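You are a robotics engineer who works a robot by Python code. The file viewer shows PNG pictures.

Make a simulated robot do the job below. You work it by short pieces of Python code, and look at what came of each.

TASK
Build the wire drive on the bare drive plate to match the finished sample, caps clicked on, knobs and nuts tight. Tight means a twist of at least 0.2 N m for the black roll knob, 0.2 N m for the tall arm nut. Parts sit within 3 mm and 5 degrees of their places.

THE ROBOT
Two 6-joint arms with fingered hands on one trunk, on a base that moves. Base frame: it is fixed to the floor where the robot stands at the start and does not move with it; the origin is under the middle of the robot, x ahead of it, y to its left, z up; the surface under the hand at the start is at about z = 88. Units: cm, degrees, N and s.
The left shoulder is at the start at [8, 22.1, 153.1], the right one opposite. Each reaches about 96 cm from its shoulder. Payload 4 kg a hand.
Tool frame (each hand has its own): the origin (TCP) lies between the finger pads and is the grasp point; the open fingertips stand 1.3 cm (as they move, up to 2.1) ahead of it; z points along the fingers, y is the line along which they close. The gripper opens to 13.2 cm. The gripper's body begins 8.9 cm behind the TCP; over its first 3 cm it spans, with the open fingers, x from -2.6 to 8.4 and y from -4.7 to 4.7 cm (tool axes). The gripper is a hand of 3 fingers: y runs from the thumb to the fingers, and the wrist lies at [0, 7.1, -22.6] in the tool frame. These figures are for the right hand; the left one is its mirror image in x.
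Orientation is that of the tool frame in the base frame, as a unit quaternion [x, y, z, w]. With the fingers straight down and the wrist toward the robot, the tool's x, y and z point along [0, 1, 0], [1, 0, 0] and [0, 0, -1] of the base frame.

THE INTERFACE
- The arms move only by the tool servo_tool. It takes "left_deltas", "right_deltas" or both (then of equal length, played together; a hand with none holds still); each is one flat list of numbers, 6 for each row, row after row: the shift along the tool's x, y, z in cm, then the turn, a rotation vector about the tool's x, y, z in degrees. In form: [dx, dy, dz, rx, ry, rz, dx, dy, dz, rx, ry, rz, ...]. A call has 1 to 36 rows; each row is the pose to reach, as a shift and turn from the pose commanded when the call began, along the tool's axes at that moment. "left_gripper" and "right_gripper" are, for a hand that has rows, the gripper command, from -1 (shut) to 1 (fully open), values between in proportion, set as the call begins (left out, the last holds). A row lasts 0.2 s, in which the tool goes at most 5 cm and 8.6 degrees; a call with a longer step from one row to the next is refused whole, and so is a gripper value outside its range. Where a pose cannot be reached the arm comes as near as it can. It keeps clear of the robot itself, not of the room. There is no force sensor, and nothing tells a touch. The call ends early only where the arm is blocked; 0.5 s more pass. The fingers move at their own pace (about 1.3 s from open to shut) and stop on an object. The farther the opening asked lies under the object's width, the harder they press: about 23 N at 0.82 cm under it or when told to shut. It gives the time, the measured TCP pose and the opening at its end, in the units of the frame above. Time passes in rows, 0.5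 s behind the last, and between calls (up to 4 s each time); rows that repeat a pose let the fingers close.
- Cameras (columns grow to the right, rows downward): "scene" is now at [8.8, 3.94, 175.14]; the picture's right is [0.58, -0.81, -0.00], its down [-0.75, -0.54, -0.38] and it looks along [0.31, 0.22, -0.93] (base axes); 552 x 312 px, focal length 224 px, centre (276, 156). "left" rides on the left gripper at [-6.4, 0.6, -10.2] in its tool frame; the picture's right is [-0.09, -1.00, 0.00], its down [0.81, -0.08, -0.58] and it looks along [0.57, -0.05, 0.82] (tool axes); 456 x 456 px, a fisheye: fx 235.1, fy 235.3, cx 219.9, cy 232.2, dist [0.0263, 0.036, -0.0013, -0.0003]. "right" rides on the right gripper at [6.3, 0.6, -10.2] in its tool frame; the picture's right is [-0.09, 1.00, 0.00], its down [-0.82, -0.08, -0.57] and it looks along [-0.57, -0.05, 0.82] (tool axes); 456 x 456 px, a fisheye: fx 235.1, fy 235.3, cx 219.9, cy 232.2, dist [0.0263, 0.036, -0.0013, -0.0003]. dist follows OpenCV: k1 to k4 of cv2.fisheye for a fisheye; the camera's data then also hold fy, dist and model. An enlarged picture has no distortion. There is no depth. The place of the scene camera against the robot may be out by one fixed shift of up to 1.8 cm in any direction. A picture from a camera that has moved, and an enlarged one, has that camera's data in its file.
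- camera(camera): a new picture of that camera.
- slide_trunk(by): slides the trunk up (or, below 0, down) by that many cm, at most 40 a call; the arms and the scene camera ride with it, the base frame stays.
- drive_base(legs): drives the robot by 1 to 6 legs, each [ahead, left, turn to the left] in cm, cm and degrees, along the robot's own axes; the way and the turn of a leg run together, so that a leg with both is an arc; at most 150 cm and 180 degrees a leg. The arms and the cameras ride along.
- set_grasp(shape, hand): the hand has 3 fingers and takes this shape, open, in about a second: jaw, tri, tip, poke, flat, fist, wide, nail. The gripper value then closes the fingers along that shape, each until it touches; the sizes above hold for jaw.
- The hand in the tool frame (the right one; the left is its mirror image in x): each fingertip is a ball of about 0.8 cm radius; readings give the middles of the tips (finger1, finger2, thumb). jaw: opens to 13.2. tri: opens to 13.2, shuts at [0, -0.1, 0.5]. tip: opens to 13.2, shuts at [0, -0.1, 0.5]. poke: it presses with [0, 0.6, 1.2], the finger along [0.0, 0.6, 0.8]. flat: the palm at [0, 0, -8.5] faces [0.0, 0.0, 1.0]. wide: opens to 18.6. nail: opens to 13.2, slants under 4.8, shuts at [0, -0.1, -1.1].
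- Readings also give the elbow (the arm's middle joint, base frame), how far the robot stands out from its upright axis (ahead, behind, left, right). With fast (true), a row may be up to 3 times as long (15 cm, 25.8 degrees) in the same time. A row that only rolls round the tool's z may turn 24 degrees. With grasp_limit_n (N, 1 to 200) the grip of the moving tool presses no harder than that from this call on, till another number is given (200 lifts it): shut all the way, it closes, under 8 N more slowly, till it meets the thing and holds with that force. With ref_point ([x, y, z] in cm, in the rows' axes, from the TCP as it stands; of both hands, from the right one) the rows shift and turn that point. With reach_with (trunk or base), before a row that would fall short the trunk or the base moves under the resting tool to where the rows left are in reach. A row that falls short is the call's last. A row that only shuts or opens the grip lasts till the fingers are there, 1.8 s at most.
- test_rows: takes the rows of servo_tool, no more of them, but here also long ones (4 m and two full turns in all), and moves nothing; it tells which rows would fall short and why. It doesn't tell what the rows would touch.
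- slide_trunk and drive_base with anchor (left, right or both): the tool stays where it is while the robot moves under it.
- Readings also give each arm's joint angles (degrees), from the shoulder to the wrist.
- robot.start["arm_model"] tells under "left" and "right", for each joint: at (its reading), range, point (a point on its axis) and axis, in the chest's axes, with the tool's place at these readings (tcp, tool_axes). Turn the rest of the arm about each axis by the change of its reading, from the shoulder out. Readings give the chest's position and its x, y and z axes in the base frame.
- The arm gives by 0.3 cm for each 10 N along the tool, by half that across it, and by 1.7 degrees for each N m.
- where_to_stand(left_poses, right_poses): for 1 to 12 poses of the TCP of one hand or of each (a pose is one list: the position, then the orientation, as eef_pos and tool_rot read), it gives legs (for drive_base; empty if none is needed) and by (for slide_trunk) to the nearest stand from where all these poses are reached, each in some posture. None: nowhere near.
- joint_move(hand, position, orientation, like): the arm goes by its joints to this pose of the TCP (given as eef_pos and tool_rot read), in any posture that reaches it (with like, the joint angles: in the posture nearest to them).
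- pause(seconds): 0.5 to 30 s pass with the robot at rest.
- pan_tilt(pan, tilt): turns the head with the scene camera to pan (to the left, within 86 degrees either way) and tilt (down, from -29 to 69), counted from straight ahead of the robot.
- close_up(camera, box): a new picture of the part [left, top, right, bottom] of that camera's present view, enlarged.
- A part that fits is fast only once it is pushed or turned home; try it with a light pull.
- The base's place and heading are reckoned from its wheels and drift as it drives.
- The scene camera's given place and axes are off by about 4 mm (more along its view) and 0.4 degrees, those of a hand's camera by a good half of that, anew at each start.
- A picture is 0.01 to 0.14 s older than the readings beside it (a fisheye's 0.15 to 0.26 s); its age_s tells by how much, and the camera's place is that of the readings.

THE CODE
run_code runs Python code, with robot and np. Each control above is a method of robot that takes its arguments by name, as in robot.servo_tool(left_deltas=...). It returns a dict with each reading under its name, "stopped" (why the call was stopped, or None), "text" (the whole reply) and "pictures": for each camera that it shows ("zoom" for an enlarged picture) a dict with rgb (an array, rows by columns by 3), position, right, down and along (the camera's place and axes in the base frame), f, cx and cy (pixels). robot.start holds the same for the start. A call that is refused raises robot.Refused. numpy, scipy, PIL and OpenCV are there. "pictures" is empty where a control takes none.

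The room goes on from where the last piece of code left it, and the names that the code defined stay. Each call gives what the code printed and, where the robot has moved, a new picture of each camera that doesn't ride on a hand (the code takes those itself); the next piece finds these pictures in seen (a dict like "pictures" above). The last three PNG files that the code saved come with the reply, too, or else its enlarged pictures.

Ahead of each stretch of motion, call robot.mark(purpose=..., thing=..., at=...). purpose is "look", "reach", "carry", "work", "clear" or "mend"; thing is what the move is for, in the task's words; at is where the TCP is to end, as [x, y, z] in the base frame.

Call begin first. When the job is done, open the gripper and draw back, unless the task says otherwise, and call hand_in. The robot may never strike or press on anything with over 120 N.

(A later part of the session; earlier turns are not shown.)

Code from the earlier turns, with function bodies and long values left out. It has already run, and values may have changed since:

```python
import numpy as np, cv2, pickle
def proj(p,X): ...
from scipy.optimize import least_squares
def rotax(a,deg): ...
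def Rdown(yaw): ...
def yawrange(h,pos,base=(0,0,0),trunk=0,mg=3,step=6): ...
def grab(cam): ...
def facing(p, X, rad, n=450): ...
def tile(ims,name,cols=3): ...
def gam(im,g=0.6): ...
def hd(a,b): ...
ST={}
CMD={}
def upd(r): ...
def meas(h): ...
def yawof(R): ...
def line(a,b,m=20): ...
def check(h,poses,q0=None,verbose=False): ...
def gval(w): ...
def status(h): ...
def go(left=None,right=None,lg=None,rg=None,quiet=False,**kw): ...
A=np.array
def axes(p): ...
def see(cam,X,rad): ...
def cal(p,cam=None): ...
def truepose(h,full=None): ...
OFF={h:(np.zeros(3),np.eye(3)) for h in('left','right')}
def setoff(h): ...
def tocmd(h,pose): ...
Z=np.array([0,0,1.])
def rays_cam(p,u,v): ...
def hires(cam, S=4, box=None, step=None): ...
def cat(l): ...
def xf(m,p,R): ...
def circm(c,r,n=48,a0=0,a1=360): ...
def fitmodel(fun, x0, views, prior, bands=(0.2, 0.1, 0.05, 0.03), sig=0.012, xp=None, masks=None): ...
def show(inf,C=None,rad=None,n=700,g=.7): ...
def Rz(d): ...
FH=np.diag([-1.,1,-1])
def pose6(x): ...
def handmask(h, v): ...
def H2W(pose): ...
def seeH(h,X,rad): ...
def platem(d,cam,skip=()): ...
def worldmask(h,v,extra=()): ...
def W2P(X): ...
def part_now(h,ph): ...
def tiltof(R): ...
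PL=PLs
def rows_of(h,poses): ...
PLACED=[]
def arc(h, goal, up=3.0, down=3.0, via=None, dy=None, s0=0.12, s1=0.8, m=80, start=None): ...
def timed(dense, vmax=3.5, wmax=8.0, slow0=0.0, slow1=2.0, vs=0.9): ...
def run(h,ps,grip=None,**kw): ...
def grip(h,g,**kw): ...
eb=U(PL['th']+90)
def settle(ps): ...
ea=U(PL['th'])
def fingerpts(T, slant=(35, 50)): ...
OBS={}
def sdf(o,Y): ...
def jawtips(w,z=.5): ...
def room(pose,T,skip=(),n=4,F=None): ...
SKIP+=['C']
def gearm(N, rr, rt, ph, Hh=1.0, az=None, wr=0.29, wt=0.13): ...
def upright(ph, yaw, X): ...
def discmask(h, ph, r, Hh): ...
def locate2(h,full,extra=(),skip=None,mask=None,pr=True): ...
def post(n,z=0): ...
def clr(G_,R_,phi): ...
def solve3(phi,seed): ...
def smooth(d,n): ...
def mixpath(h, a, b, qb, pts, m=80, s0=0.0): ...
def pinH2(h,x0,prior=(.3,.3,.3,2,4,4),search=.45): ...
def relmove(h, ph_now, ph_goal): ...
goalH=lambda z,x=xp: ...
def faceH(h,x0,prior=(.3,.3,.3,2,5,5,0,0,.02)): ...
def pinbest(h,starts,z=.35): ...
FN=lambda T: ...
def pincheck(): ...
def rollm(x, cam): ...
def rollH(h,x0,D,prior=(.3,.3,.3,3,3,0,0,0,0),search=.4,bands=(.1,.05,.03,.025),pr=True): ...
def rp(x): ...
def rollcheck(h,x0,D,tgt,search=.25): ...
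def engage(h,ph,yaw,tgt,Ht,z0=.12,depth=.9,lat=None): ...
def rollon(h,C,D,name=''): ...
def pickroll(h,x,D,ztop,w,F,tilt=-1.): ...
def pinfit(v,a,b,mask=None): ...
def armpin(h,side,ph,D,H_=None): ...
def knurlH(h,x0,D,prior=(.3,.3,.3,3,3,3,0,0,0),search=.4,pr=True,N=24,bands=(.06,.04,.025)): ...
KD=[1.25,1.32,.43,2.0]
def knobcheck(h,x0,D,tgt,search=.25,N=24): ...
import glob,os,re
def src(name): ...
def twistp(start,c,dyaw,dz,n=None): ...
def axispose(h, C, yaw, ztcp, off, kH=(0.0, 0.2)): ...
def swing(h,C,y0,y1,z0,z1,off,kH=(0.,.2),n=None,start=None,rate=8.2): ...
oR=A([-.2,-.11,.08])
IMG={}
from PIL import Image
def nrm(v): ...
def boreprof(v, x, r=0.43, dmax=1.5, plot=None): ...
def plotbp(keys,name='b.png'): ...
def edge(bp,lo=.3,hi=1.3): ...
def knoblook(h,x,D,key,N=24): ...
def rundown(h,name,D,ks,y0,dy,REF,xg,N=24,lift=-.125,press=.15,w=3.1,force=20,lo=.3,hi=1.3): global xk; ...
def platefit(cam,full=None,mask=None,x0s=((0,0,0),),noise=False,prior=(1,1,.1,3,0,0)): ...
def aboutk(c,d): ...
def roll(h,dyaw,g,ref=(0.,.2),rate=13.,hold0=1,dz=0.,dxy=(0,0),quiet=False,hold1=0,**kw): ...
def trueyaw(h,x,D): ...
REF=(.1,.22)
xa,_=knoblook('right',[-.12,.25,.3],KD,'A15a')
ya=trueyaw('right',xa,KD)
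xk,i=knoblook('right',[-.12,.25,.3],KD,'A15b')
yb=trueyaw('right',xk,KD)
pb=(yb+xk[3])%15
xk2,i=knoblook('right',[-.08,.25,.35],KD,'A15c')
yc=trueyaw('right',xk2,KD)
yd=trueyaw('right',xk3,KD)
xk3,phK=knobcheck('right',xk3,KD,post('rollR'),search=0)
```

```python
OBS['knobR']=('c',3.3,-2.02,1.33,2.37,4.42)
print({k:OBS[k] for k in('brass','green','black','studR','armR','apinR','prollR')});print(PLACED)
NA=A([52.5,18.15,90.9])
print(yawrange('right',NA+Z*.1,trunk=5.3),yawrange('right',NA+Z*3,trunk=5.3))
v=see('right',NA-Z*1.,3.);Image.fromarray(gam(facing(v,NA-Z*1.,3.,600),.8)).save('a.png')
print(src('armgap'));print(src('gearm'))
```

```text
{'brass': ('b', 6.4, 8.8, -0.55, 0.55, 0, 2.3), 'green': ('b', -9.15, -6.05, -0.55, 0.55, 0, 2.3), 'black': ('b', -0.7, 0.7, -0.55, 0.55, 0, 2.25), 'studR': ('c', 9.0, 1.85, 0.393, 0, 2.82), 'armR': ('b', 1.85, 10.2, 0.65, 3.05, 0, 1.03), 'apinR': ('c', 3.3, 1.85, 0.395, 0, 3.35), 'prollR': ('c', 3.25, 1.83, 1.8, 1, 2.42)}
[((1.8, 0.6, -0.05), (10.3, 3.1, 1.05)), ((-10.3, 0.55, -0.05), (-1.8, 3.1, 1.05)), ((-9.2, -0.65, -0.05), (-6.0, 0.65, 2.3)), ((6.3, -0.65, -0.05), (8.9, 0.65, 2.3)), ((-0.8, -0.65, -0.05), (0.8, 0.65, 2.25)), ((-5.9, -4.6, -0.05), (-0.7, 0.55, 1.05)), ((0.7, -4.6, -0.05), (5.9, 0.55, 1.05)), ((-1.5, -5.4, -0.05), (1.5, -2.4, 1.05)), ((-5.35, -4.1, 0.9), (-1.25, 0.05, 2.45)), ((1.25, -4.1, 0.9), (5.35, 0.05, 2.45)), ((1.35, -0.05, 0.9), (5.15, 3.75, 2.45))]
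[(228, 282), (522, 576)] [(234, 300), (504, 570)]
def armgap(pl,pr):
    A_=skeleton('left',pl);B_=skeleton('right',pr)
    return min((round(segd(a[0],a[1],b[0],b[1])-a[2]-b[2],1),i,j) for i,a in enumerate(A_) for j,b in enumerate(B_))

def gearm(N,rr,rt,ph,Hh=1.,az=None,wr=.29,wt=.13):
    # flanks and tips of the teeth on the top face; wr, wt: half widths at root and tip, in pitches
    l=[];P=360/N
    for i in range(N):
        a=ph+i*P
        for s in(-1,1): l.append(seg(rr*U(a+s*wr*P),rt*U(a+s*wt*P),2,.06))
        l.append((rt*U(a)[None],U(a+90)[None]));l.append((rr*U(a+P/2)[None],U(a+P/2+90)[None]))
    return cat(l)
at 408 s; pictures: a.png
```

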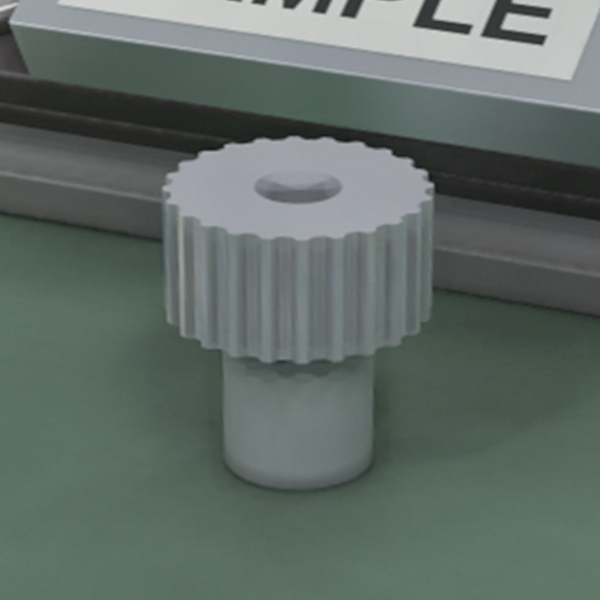

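```python
PLACED.append(((1.9,-3.4,2.3),(4.7,-.6,4.45)))
v=see('right',NA,2.)
x,sd,inf=fitmodel(lambda x,k:xf(cat([circm((0,0,0),1.3,48),circm((0,0,0),.43,24)]),*pose6(x[:6])),np.r_[NA,0,0,0],[v],(.5,.5,.05,0,0,0),bands=(.2,.1,.06));print(x[:3])
goal=(A([x[0],x[1],93.3])-oR-(Rdown(174)@FH)@A([0,.2,0]),Rdown(174))
d=arc('right',goal,up=3.2,down=0,via=[[44,9,97.6],goal[0]+A([-1.5,-1.5,2.2])])
ps=settle(timed(d,vmax=3.5,slow0=1.5,slow1=1.))
print(len(ps),check('right',ps)[0],[room((p+oR,R),jawtips(3.7),n=1) for p,R in ps[:8]])
robot.mark(purpose="reach",thing="tall arm nut",at=list(map(float,goal[0]-Z*2.3)))
run('right',ps,gval(3.7))
ND=[1.28,1.35,.43,3.0]
grab('right');p,R=H2W(truepose('right'));x0=np.r_[R.T@(A([x[0],x[1],90.9])-p),0,0,0];print(x0)
xn,i=knurlH('right',x0,ND,search=.4,prior=(.3,.3,.3,3,3,3,.05,.05,.02))
tile([gam(hires('right'),.8),show(i,g=.8,rad=2.4)],'a.png',2)
```

```text
[52.81 18.49 90.94]
15 24.839260424631405 [[(0.6, 'knobR')], [(1.01, 'knobR')], [(1.54, 'knobR')], [(1.92, 'knobR')], [(3.3, 'apinL')], [(4.04, 'apinL')], [(5.55, 'apinL')], [(7.37, 'apinL')]]
right t 411.9 pos [52.74 18.57 93.47] yaw 173.7 err [-0.47 -0.01  0.25] rot err [ 0.08 -1.63 -0.32] w 3.55 q [-48, 34, 0, 39, -42, -54, -106] chest z 158.43
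   rows 15 tips [[1.2, 2.62, 0.46], [-1.24, 2.62, 0.49], [-0.04, -2.58, 0.38]]
[-0.16 -0.04 -2.46  0.    0.    0.  ]
knurl in H [-0.27  0.24 -2.44  8.62  1.5   0.    1.26  1.34  0.44] sd [0.1  0.01 0.2  0.21 0.57 0.58] score 175
at 412 s; pictures: scene
```

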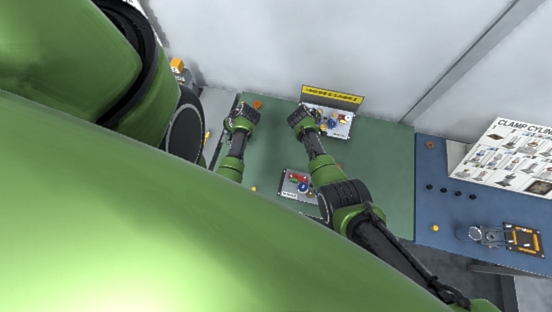

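```python
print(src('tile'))
Hh=hires('right')
a=cv2.resize(gam(Hh,.8),(800,800),interpolation=cv2.INTER_AREA);b=show(i,g=.8,rad=2.4,n=800)
Image.fromarray(np.hstack([a,b])).save('c.png')
```

```text
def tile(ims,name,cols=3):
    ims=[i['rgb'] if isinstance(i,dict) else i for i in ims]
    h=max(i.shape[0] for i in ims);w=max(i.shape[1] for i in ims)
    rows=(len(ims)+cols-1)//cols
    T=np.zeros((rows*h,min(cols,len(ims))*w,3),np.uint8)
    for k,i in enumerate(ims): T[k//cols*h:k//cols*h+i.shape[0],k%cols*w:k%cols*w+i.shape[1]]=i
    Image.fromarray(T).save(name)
at 412 s; pictures: c.png
```

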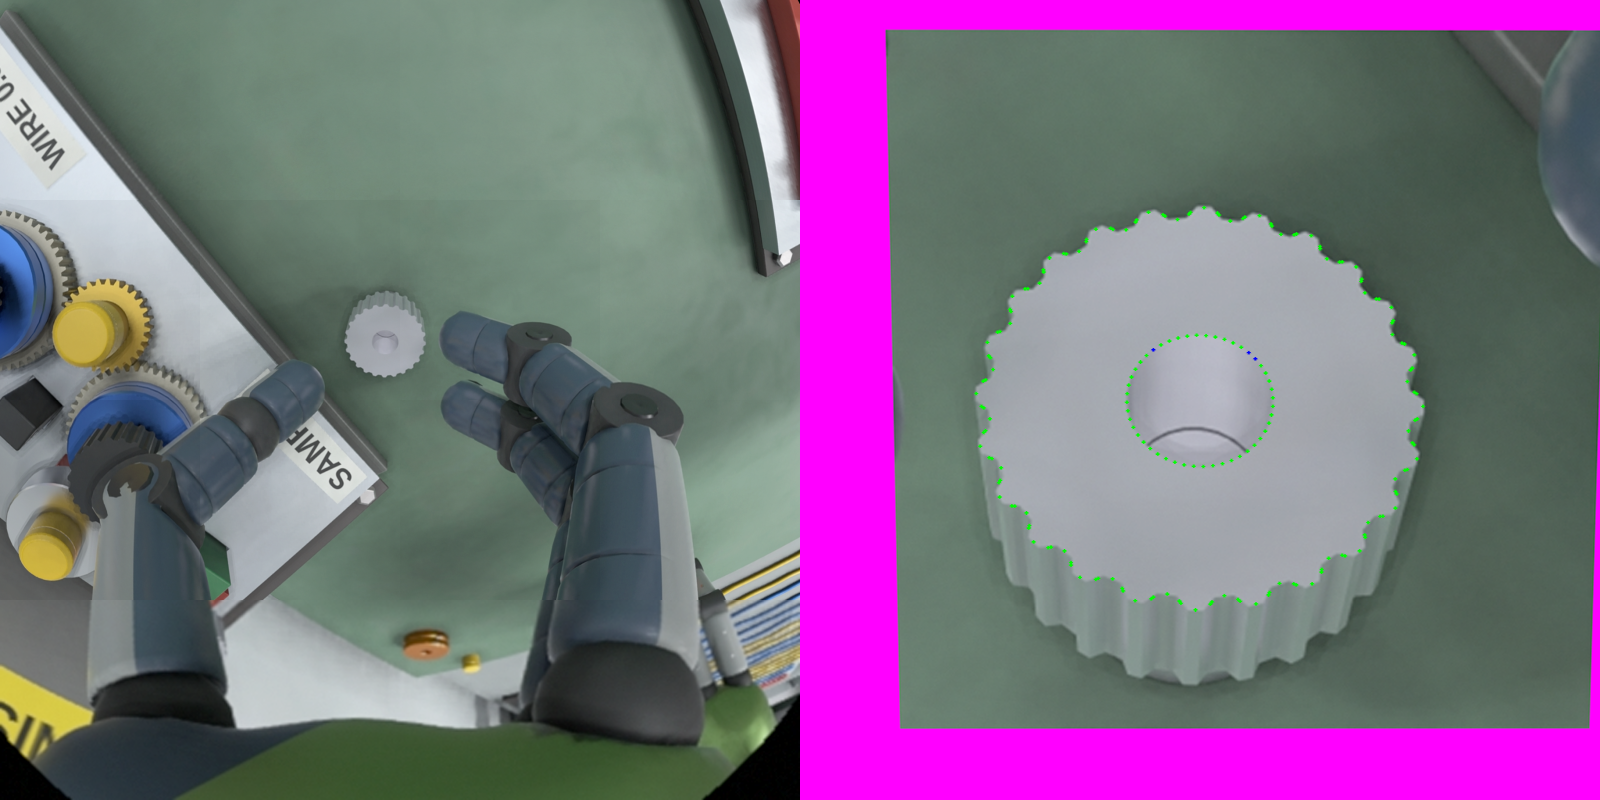

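```python
v=cal(Hh);S=v['rgb'].shape[1]/800
def rayw(v,u,w): d=rays_cam(v,np.array([u],float),np.array([w],float))[0];return axes(v)@d
im=cv2.resize(gam(Hh,.8)[int(100*S):int(640*S),0:int(440*S)],None,fx=2/S,fy=2/S,interpolation=cv2.INTER_AREA);Image.fromarray(im).save('c.png')
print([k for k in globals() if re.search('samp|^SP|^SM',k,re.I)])
```

```text
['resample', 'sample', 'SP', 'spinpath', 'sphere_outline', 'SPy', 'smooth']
at 412 s; pictures: c.png
```

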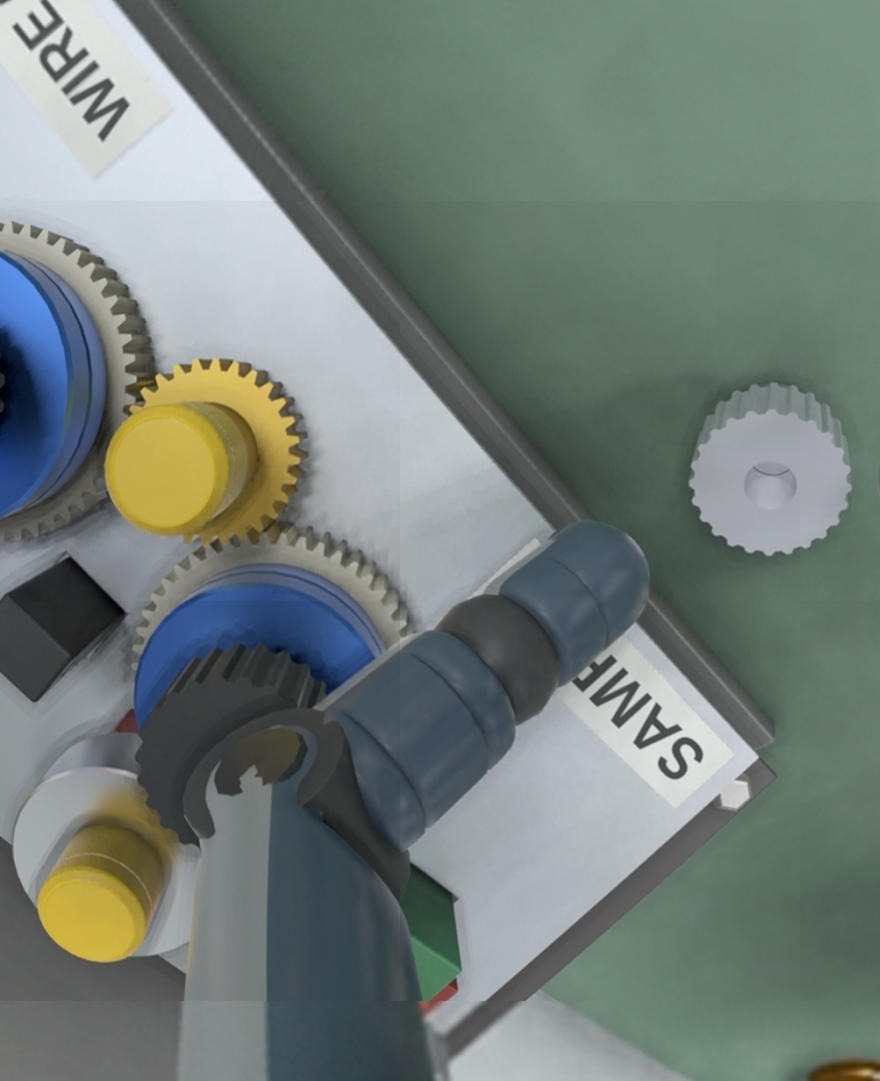

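```python
P3=A([[-11.5,-7.2,0],[-11,-6.87,0],[-11,-5.13,0],[4.81,-6.87,0],[4.81,-5.13,0],[-4.81,-6.87,0]]);P2=A([[757,755],[737,750],[677,808],[173,108],[97,178],[538,538.]])
f2=lambda q:(A(q,float)/2+[0,100])*S
def res(x): p,R=pose6(x);return (proj(v,p+P3@R.T)-f2(P2)).ravel()
s=least_squares(res,[66,17,92,291,20,0]);print(s.x,np.round(s.fun,1));xS=s.x
R=Rz(PL['th']);p0,R0=pose6(xS);M0=platem(PL,R0.T@(v['position']-p0),list(SKIP)+['studL','studR','rollL','rollR','pinion']);m=worldmask('right',v);M=xf(M0,p0,R0);uv=proj(v,M[0])
kp=m(M[0])&(uv.min(1)>10)&(uv.max(1)<v['rgb'].shape[1]-10)&((M0[0][:,1]<-4)|((M0[0][:,0]<-11.4)&(M0[0][:,1]<0)));Mk=(M0[0][kp],M0[1][kp])
xS,sd,inf=fitmodel(lambda x,k:xf(Mk,*pose6(x)),xS,[v],(1,1,1,3,5,5),bands=(.15,.08,.04));print(xS,sd);pS,RS=pose6(xS)
E=pS+A([[a,-7.2,0] for a in np.linspace(-11.5,11.5,60)])@RS.T;print(E[0],E[-1])
ph=pose6(xn[:6]);pn,Rn=part_now('right',ph);print('nut',pn,tiltof(Rn))
for yw in(174,166):
  for w in(3.6,3.2):
    pose=(pn+Z*.05-(Rdown(yw)@FH)@A([0,.2,0]),Rdown(yw));F=fingerpts(jawtips(w));pp,RR=H2W(pose);Y=pp+F[:,:3]@RR.T
    Yl=(Y-pS)@RS;print(yw,w,'gap',round(float((sdf(('b',-11.5,11.5,-7.2,4.8,-1.7,0),Yl)-F[:,3]).min()),2))
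Image.fromarray(show(inf[0],g=.8,n=800)).save('c.png')
```

```text
[ 63.98  16.3   94.45 291.57  11.35 -29.21] [ 3.4 -0.2 -1.8  1.5 -2.1 -0.8  4.1 -0.6 -4.   1.9  0.4 -1.6]
[ 63.98  16.43  94.46 291.21   9.48 -28.6 ] [0.09 0.05 0.11 0.31 1.03 0.55]
[54.1  24.88 90.56] [62.27  3.39 91.14]
nut [52.52 18.42 90.91] [ 0.24 -0.13]
174 3.6 gap 0.1
174 3.2 gap 0.24
166 3.6 gap 0.3
166 3.2 gap 0.43
at 412 s; pictures: c.png
```

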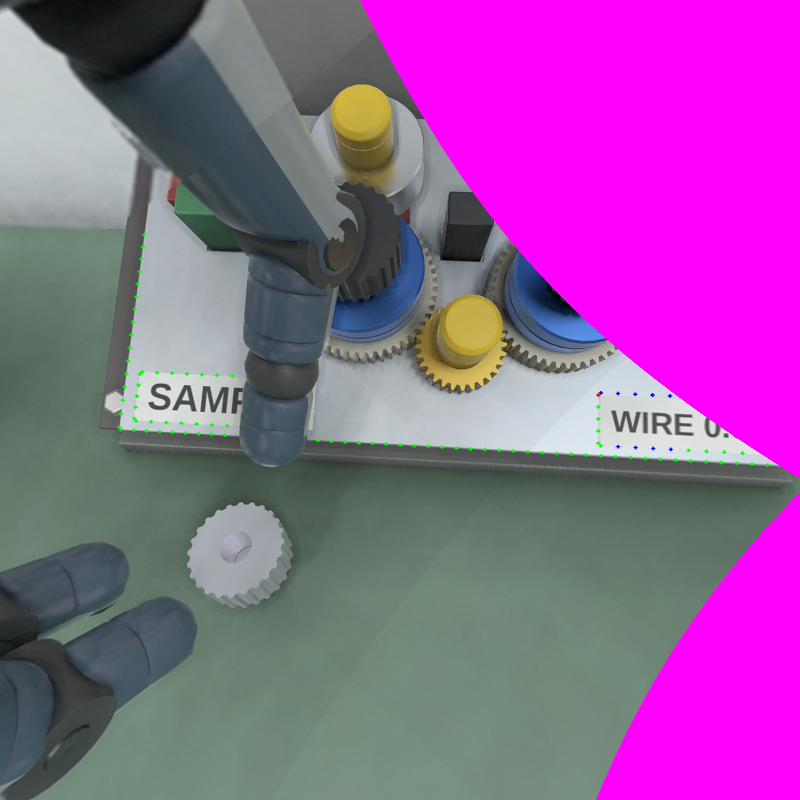

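```python
ND=[1.26,1.34,.435,3.0]
grab('right');xn,i=knurlH('right',xn,ND,search=0)
ph0=pose6(np.r_[xn[:3],0,0,0]);ph0=(ph0[0],pose6(xn[:6])[1]@Rz(-xn[3]))
g=relmove('right',ph0,(A([0,.2,-.03]),Rz(16)))
print(g[0],yawof(g[1]),g[1][:,2])
mid=(g[0]+Z*1.7,g[1])
d=line(CMD['right'],mid,10)+line(mid,g,10)[1:]
ps=settle(timed(d,vs=.55,slow1=3,wmax=7));print(len(ps),check('right',ps)[0])
robot.mark(purpose="reach",thing="tall arm nut",at=list(map(float,g[0])))
run('right',ps,gval(3.3))
grab('right');xn,i=knurlH('right',[0,.2,-.03,0,0,0],ND,search=.3)
Hh=hires('right');a=cv2.resize(gam(Hh,.8),(800,800),interpolation=cv2.INTER_AREA);b=show(i,g=.8,rad=2.4,n=800)
Image.fromarray(np.hstack([a,b])).save('c.png')
```

```text
knurl in H [-0.29  0.25 -2.4   8.62  1.59  0.1   1.26  1.34  0.43] sd [0.02 0.   0.04 0.21 0.58 0.58] score 173
[53.12 18.24 90.84] 157.9930729535249 [-0.03  0.   -1.  ]
8 -99
joint margin -99
right hand would fall short: row 4, 5, 6, 7, 8 (row 4: the arm is stretched; short by 0.6 cm and 1.0 degrees; the last pose is in reach with the trunk moved by -15.0 cm; with reach_with the robot looks for a place from which the rows are in reach)
right fingertips at the last pose, as now bent (base frame): [[50.0, 18.1, 90.5], [50.9, 20.3, 90.5], [55.3, 17.2, 90.4]]
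Traceback (most recent call last):
  File "code280", line 10, in <module>
    run('right',ps,gval(3.3))
    ~~~^^^^^^^^^^^^^^^^^^^^^^
RuntimeError: not in reach
at 412 s; pictures: scene, 2056_zoom.png
```

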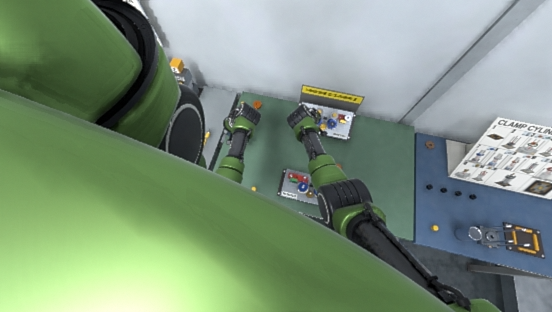

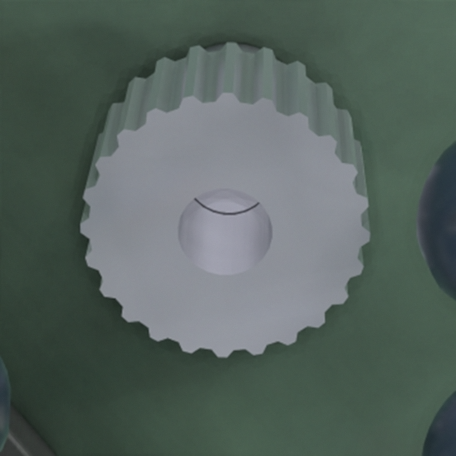

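```python
def gapS(pose,w):
    F=fingerpts(jawtips(w));pp,RR=H2W(pose);Yl=(pp+F[:,:3]@RR.T-pS)@RS;return round(float((sdf(('b',-11.5,11.5,-7.2,4.8,-1.7,0),Yl)-F[:,3]).min()),2)
res_=[]
for dy in(4,8,12):
  for lean in(0,2,4):
    Rl=rotax([0,1,0],-lean)   # tool z tips toward +x
    p_,R_=H2W(CMD['right']);Pn=p_+R_@ph0[0]
    g=relmove('right',ph0,(A([0,.2,-.03]),Rz(dy)));g=(Pn+Rl@(g[0]-Pn),Rl@g[1])
    tp=(pn+Rl@(Z*.03-(Rdown(174-dy)@FH)@A([0,.2,0])),Rl@Rdown(174-dy))
    r=robot.test_rows(right_deltas=rows_of('right',[g]))['text'][:40];print(dy,lean,np.round(g[1][:,2],3),gapS(tp,3.3),np.round(check('right',[g])[1][0]),r)
```

```text
4 0 [-0.03  0.   -1.  ] 0.28 [-47.  45.   0.  16. -45. -47. -96.] every row is in reach
right fingertips a
4 2 [ 0.01  0.   -1.  ] 0.35 [-47.  42.   0.  20. -46. -48. -95.] every row is in reach
right fingertips a
4 4 [ 0.04  0.   -1.  ] 0.43 [-48.  43.   0.  18. -50. -47. -91.] every row is in reach
right fingertips a
8 0 [-0.03  0.   -1.  ] 0.39 [ -47.   38.    0.   31.  -40.  -55. -100.] right hand would fall short: row 1 (row 
8 2 [ 0.01  0.   -1.  ] 0.45 [-47.  45.   0.  15. -48. -49. -90.] every row is in reach
right fingertips a
8 4 [ 0.04  0.   -1.  ] 0.53 [-48.  49.   0.   5. -55. -45. -80.] every row is in reach
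right fingertips a
12 0 [-0.03  0.   -1.  ] 0.51 [-47.  53.   0.  -1. -49. -46. -82.] right hand would fall short: row 1 (row 
12 2 [ 0.01  0.   -1.  ] 0.57 [-48.  55.   0.  -7. -54. -44. -76.] right hand would fall short: row 1 (row 
12 4 [ 0.04  0.   -1.  ] 0.64 [-48.  45.   0.  15. -50. -52. -84.] every row is in reach
right fingertips a
at 412 s; pictures: scene
```

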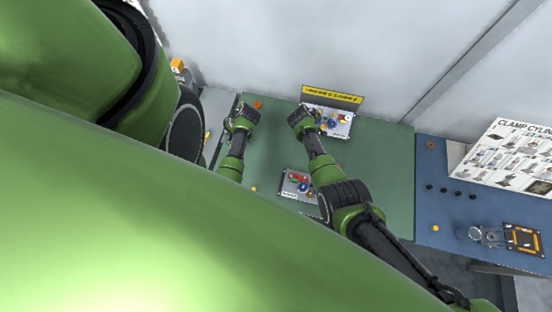

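```python
dy,lean,zt=2,3,.13
Rl=rotax([0,1,0],-lean);g=relmove('right',ph0,(A([0,.2,zt]),Rz(dy)));g=(Pn+Rl@(g[0]-Pn),Rl@g[1])
tp=(pn+Rl@(-Z*zt-(Rdown(174-dy)@FH)@A([0,.2,0])),Rl@Rdown(174-dy));print(gapS(tp,3.1))
mid=(g[0]+Z*1.8,g[1]);d=line(CMD['right'],mid,10)+line(mid,g,10)[1:]
ps=settle(timed(d,vs=.55,slow1=3,wmax=7));print(len(ps),check('right',ps)[0])
robot.mark(purpose="reach",thing="tall arm nut",at=list(map(float,g[0])))
run('right',ps,gval(3.1))
grab('right');xn,i=knurlH('right',[0,.2,zt,0,0,0],ND,search=.35)
Hh=hires('right');a=cv2.resize(gam(Hh,.8),(800,800),interpolation=cv2.INTER_AREA);b=show(i,g=.8,rad=2.4,n=800)
Image.fromarray(np.hstack([a,b])).save('c.png')
```

```text
0.32
7 13.2127474773743
right t 413.8 pos [52.59 18.32 90.51] yaw 172.2 err [-0.55  0.03 -0.18] rot err [-0.29 -0.44  0.2 ] w 3.14 q [-48, 39, 0, 24, -48, -48, -95] chest z 158.51
   rows 7 tips [[1.23, 2.32, 0.51], [-1.26, 2.31, 0.47], [-0.04, -2.58, 0.38]]
knurl in H [-0.12  0.1   0.58 10.    2.06 -0.28  1.26  1.34  0.43] sd [0.02 0.   0.03 0.21 0.44 0.45] score 175
at 414 s; pictures: scene, c.png
```

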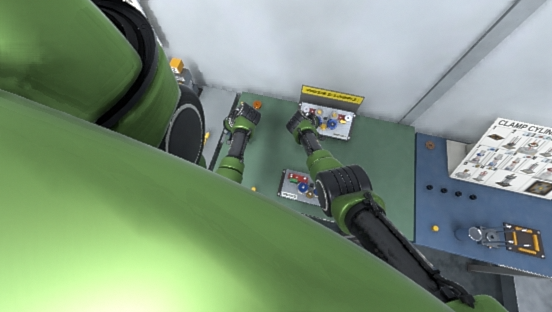

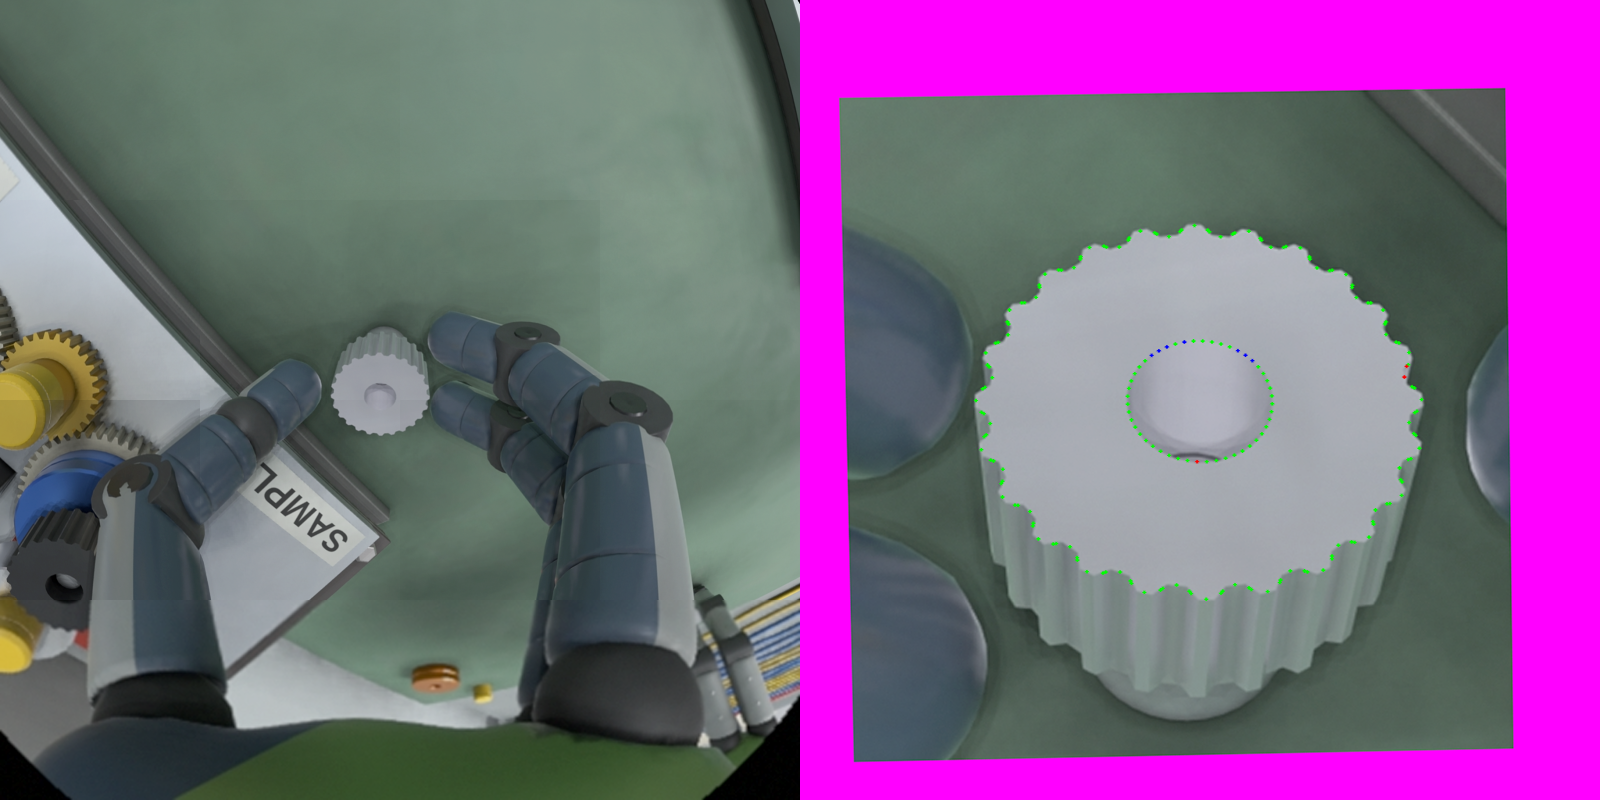

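```python
p,R=CMD['right'];g=(p+Z*.38+(R@FH)@A([-.05,-.05,0]),R)
run('right',[(p*.4+g[0]*.6,R),g,g])
grab('right');xn,i=knurlH('right',[-.1,.15,.2,0,2,0],ND,search=.3)
if -.1<xn[2]<.45 and abs(xn[0])<.25 and abs(xn[1]-.2)<.25:
    grip('right',-1,grasp_limit_n=12)
    grab('right');xn,i=knurlH('right',xn,ND,search=.3)
Hh=hires('right');a=cv2.resize(gam(Hh,.8),(800,800),interpolation=cv2.INTER_AREA);b=show(i,g=.8,rad=2.4,n=800)
Image.fromarray(np.hstack([a,b])).save('c.png')
```

```text
right t 414.6 pos [52.62 18.31 90.65] yaw 172.3 err [-0.56  0.07 -0.42] rot err [-0.41  0.05  0.29] w 3.03 q [-48, 38, 0, 25, -47, -48, -97] chest z 158.45
   rows 3 tips [[1.23, 2.32, 0.51], [-1.26, 2.31, 0.47], [-0.02, -2.4, 0.36]]
knurl in H [-0.07  0.06  0.46  9.94  1.48 -0.38  1.26  1.34  0.43] sd [0.02 0.   0.03 0.22 0.45 0.45] score 178
at 415 s; pictures: scene, c.png
```

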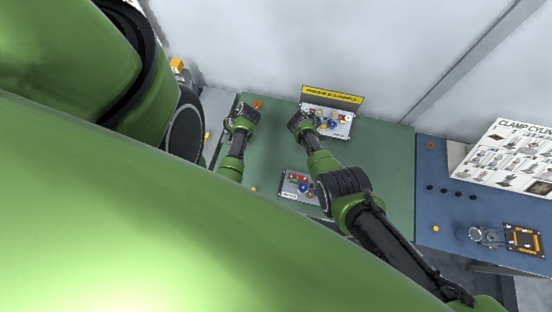

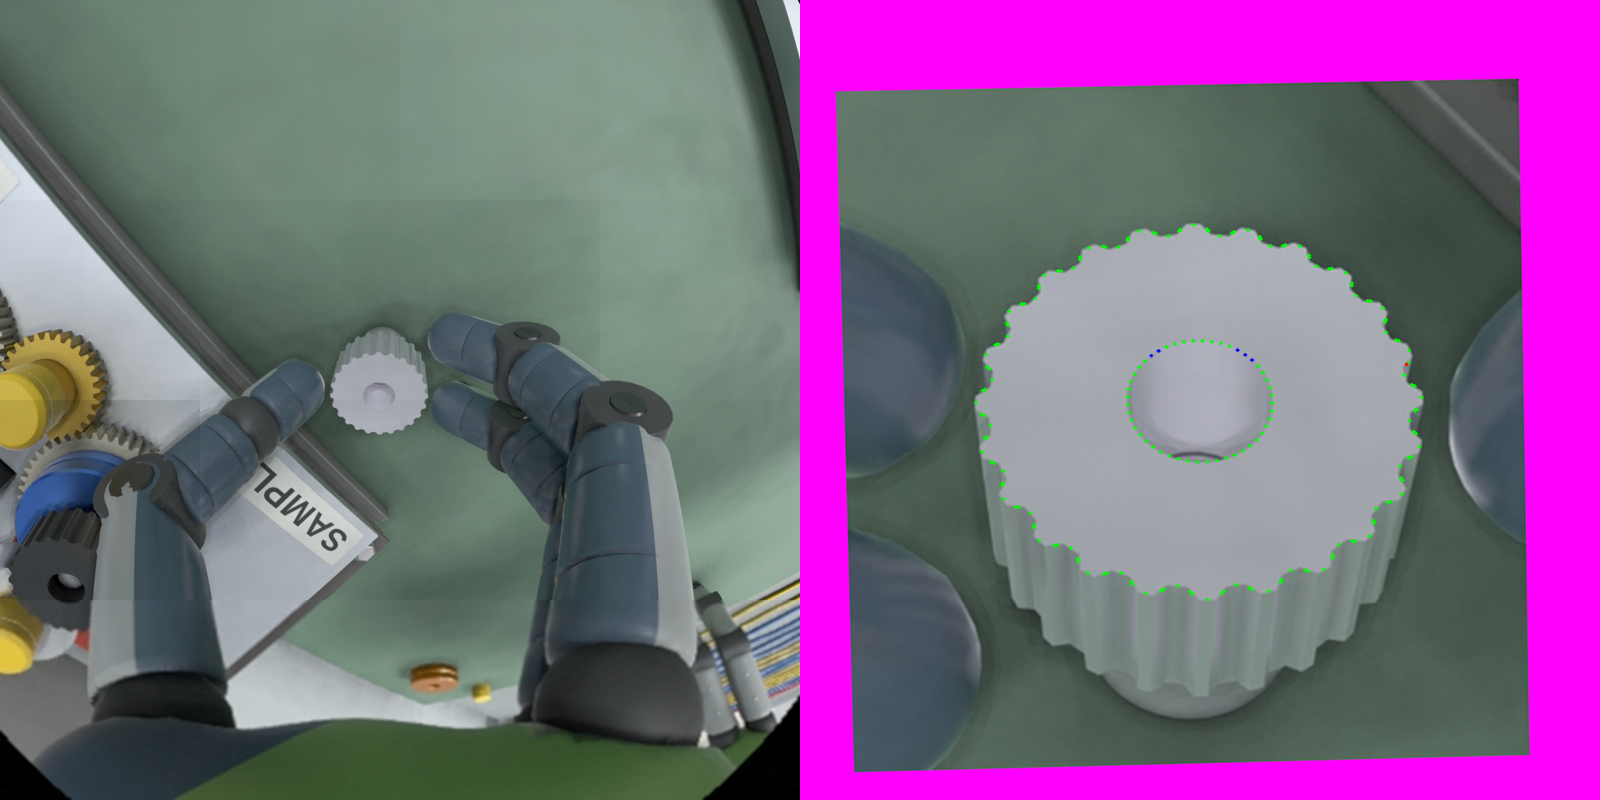

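```python
grip('right',-1,grasp_limit_n=12)
grab('right');xn,i=knurlH('right',xn,ND,search=.3)
Hh=hires('right');a=cv2.resize(gam(Hh,.8),(800,800),interpolation=cv2.INTER_AREA);b=show(i,g=.8,rad=2.4,n=800)
Image.fromarray(np.hstack([a,b])).save('c.png')
```

```text
right t 415.9 pos [52.88 18.2  90.93] yaw 172.1 err [-0.3  -0.04 -0.14] rot err [-0.33  0.13  0.13] w 1.62 q [-48, 38, 0, 27, -46, -49, -98] chest z 158.46
   tips [[1.2, 1.85, 0.54], [-1.16, 1.65, 0.49], [0.06, -1.53, 0.5]]
knurl in H [-0.05  0.37  0.3  10.4  -0.71  0.34  1.26  1.34  0.43] sd [0.02 0.   0.04 0.23 0.53 0.5 ] score 149
at 416 s; pictures: scene, c.png
```

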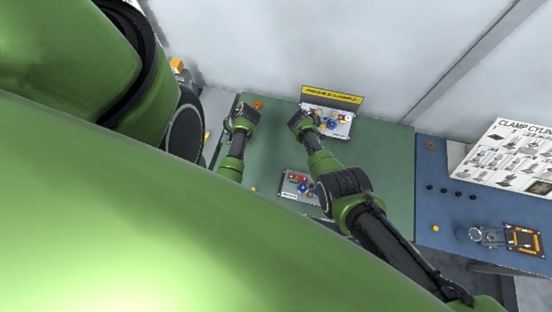

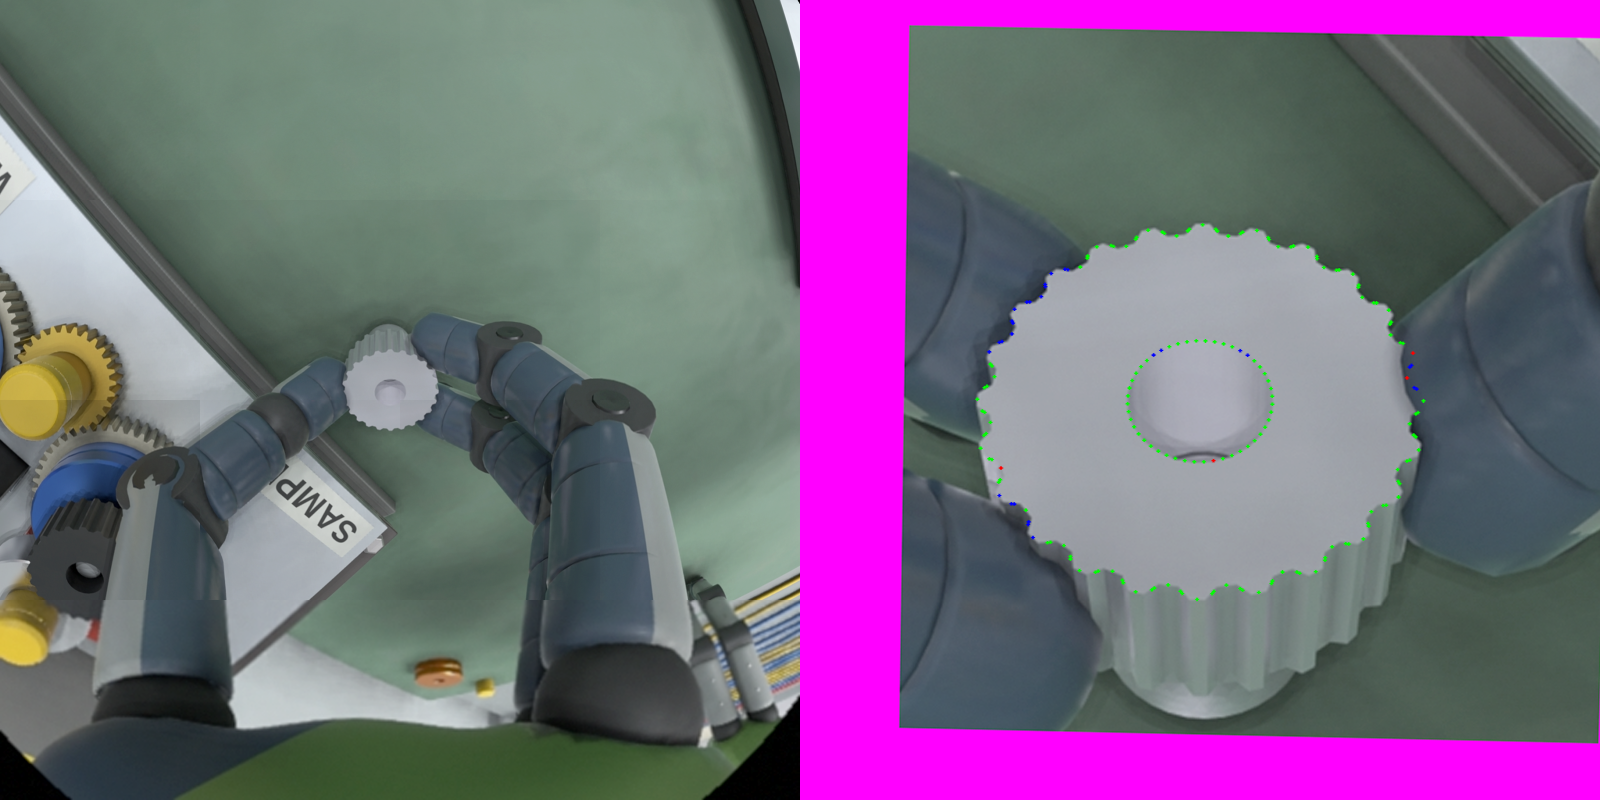

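```python
def nutm(x,cam,N=24):
    p,R=pose6(x[:6]);c=R.T@(cam-p);az=np.degrees(np.arctan2(c[1],c[0]))
    g=gearm(N,x[6],x[7],0,wr=.36,wt=.17);m=np.abs((np.degrees(np.arctan2(g[0][:,1],g[0][:,0]))-az+180)%360-180)<50
    m=np.abs((np.degrees(np.arctan2(g[0][:,1],g[0][:,0]))+NUTPH[0]-NUTPH[1]+180)%360-180)<50
    return xf(cat([g,circm((0,0,0),x[8],48),(g[0][m]-Z*x[9],g[1][m]),circm((0,0,-x[11]),x[10],24,az-50,az+50)]),p,R)
NUTPH=[0,0]
def nutH(h,x0,D,search=.25,prior=(.3,.3,.3,3,3,3,0,0,0,0,0,0),pr=True):
    x,i=knurlH(h,x0,D,search=search,pr=False);v=seeH(h,x[:3]-Z*1.,2.2);hm=handmask(h,v);c=v['position']-x[:3];NUTPH[:]=[x[3],np.degrees(np.arctan2(c[1],c[0]))]
    x,sd,inf=fitmodel(lambda x,k:nutm(x,v['position']),np.r_[x[:6],D[:3],NX],[v],prior,bands=(.08,.05,.03,.025),masks=[hm])
    if pr: print('nut in H',np.round(x,3),'sd',np.round(sd[:6],2))
    return x,inf[0]
NX=[1.4,.78,2.97]
x_,i=nutH('right',xn,ND,search=0,prior=(.3,.3,.3,3,3,3,0,0,0,.1,.05,0))
Image.fromarray(show(i,g=.8,n=800)).save('c.png')
phN=pose6(xn[:6]);SR=post('studR')
OFF['right']=(A([-.2,-.08,.05]),np.eye(3))
goal=tocmd('right',upright(phN,199,SR+Z*3.55))
d=arc('right',goal,up=4.,down=.9,via=[[49,12,96.9]])
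ps=settle(timed(d,vmax=3.5,slow0=1.,slow1=1.));print(len(ps),check('right',ps)[0],[room((p+oR,R),jawtips(1.7),n=1) for p,R in ps[-6:]]);print(np.round([p for p,R in ps],1))
```

```text
nut in H [-0.04  0.37  0.28 10.46 -0.85  0.1   1.26  1.34  0.43  1.31  0.77  2.97] sd [0.02 0.   0.03 0.19 0.22 0.39]
15 8.274339011945813 [[(2.78, 'studR')], [(2.55, 'studR')], [(2.65, 'studR')], [(2.27, 'studR')], [(2.18, 'studR')], [(2.18, 'studR')]]
[[53.2 18.2 91.9]
 [53.2 18.2 93. ]
 [52.9 17.8 94.6]
 [51.7 16.  95.7]
 [50.  13.5 96.4]
 [48.4 10.7 96.8]
 [46.8  7.9 96.8]
 [45.3  5.  96.7]
 [43.9  2.2 96.6]
 [42.8  0.1 96.6]
 [42.  -1.5 96.5]
 [41.5 -2.4 96.3]
 [41.4 -2.6 95.8]
 [41.4 -2.6 95.6]
 [41.4 -2.6 95.6]]
at 416 s; pictures: c.png
```

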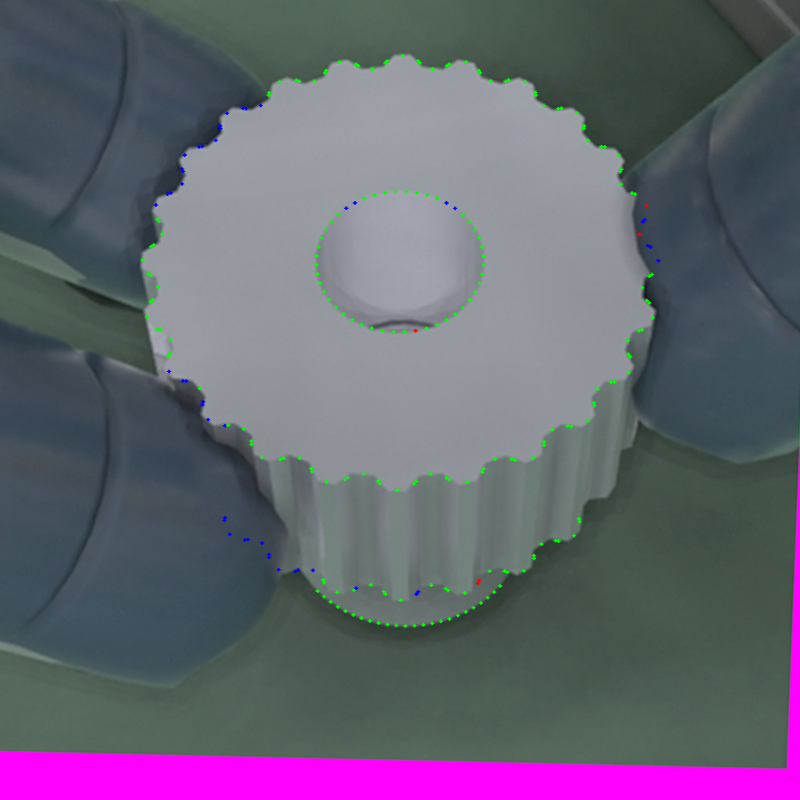

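```python
NX=[1.31,.77,2.97]
def nutcheck(h,x0,tgt,search=.2):
    Hh=hires(h);x,ib=nutH(h,x0,ND,search=search);ph=pose6(x[:6])
    il=locate2(h,Hh,mask=discmask(h,ph,1.45,3.));setoff(h)
    p,R=part_now(h,ph);print('bottom',W2P(p-R[:,2]*3.)-W2P(tgt),'top',W2P(p)-W2P(tgt)*[1,1,0],'tilt',tiltof(R),'phase %.1f'%(hd(p,p+R[:,0])%15))
    Image.fromarray(np.hstack([show(il,g=.8),show(ib,g=.8,rad=2.9)])).save('c.png');return x,ph
robot.mark(purpose="carry",thing="tall arm nut",at=list(map(float,goal[0]-Z*1.8)))
run('right',ps)
xn,phN=nutcheck('right',xn,SR)
```

```text
right t 419.1 pos [41.18 -2.67 95.55] yaw 198.8 err [-0.21 -0.07 -0.06] rot err [-0.2  -0.15 -0.19] w 1.63 q [-33, -10, 0, 102, -11, -54, -162] chest z 158.51
   rows 15 tips [[1.2, 1.85, 0.54], [-1.16, 1.65, 0.49], [0.06, -1.53, 0.5]]
nut in H [-0.03  0.37  0.24 10.54 -0.67 -0.37  1.26  1.34  0.43  1.31  0.77  2.97] sd [0.01 0.   0.02 0.19 0.22 0.15]
right cam err [ 0.05 -0.11  0.2  -0.18 -0.07  0.05] sd [0.03 0.01 0.02] n 174 172 inl 0.82 scores [116, 116, 85, 85, 74, 61]
right true-cmd [-0.19 -0.    0.05] [-0.4  -0.34 -0.25]
bottom [-0.11  0.05  0.49] top [-0.09  0.04  6.31] tilt [ 0.26 -0.06] phase 14.3
at 419 s; pictures: scene, c.png
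```

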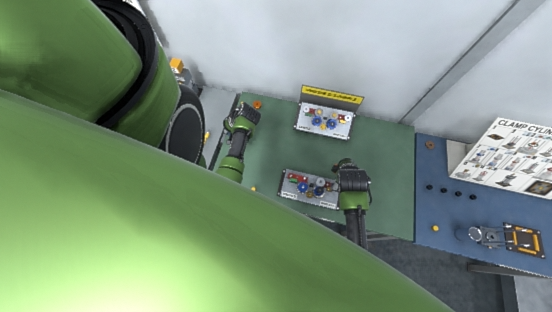

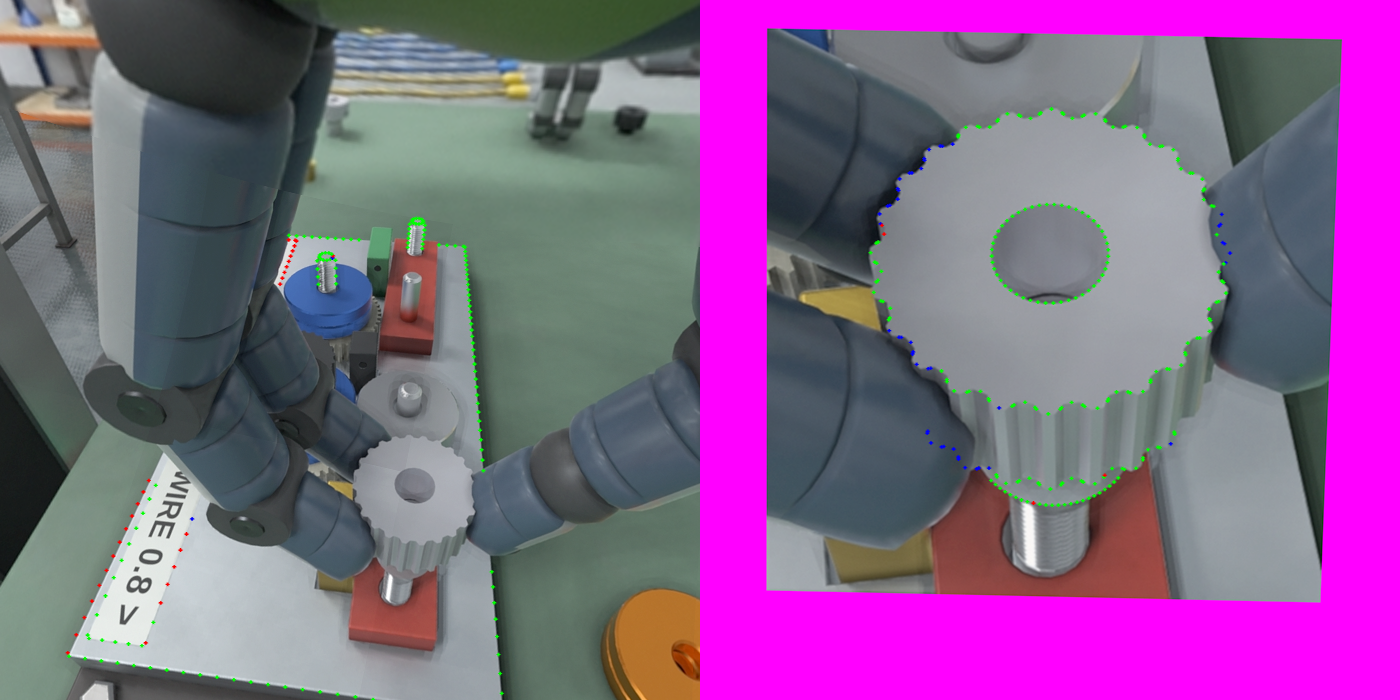

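```python
p,R=CMD['right'];p1=p+ea*.13-eb*.045-Z*.33
ps=[(p+(p1-p)*A([.8,.8,.5]),R),(p1,R)]+[(p1-Z*d,R) for d in(.2,.42,.62,.62)]
run('right',ps)
xn,phN=nutcheck('right',xn,SR,search=0)
```

```text
right t 420.4 pos [41.17 -2.75 94.52] yaw 198.8 err [-0.22 -0.01 -0.14] rot err [-0.2  -0.15 -0.19] w 1.63 q [-33, -10, 0, 100, -11, -52, -162] chest z 158.51
   rows 6 tips [[1.2, 1.85, 0.54], [-1.16, 1.65, 0.49], [0.06, -1.53, 0.5]]
nut in H [-0.04  0.37  0.25 10.58 -0.58 -1.11  1.26  1.34  0.43  1.31  0.77  2.97] sd [0.01 0.   0.02 0.21 0.22 0.15]
right cam err [ 0.19 -0.01  0.08 -0.16 -0.08 -0.  ] sd [0.03 0.01 0.02] n 172 159 inl 0.79 scores [103, 103, 103, 81, 80, 64]
right true-cmd [-0.16 -0.02  0.01] [-0.31 -0.33 -0.29]
bottom [ 0.02  0.02 -0.49] top [0.08 0.02 5.33] tilt [1.01 0.26] phase 14.3
at 420 s; pictures: scene, c.png
```

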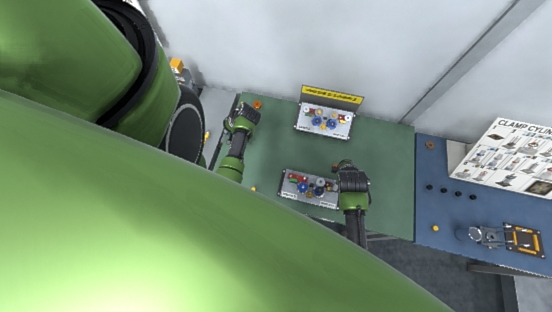

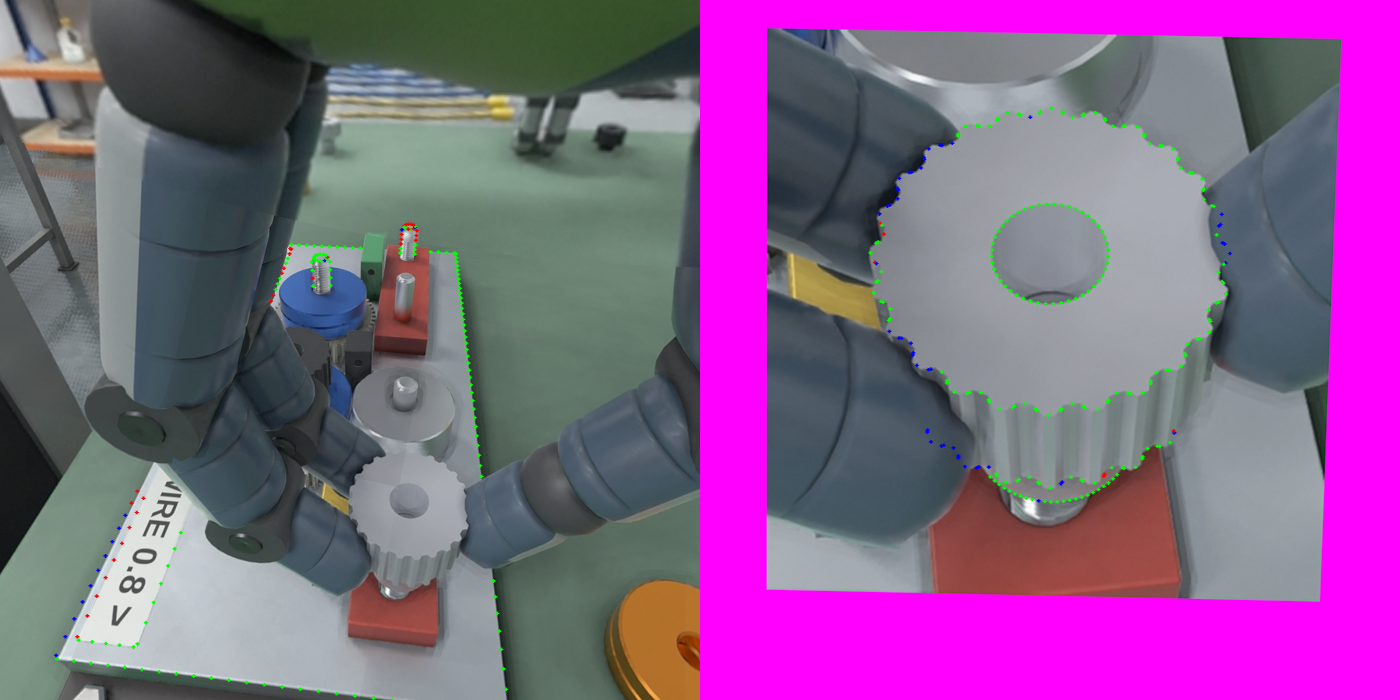

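```python
p,R=CMD['right'];p1=p-ea*.05-eb*.01
run('right',[(p1-Z*d,R) for d in(.15,.4,.65,.85,.85)])
xn,phN=nutcheck('right',xn,SR,search=0)
```

```text
right t 421.4 pos [41.11 -2.69 93.84] yaw 198.7 err [-0.26  0.01  0.03] rot err [-0.2  -0.15 -0.29] w 1.59 q [-33, -10, 0, 99, -11, -51, -162] chest z 158.51
   rows 5 tips [[1.2, 1.85, 0.54], [-1.16, 1.65, 0.49], [0.06, -1.53, 0.5]]
nut in H [-0.04  0.37  0.26 10.55 -0.62 -0.64  1.26  1.34  0.43  1.31  0.77  2.97] sd [0.01 0.   0.02 0.2  0.22 0.15]
right cam err [ 0.02 -0.12 -0.01 -0.18 -0.08  0.1 ] sd [0.03 0.01 0.03] n 157 140 inl 0.85 scores [101, 101, 79, 66, 65, 65]
right true-cmd [-0.17 -0.03  0.06] [-0.35 -0.36 -0.3 ]
bottom [-0.    0.01 -1.29] top [0.03 0.   4.53] tilt [0.54 0.05] phase 14.2
at 421 s; pictures: scene, c.png
```

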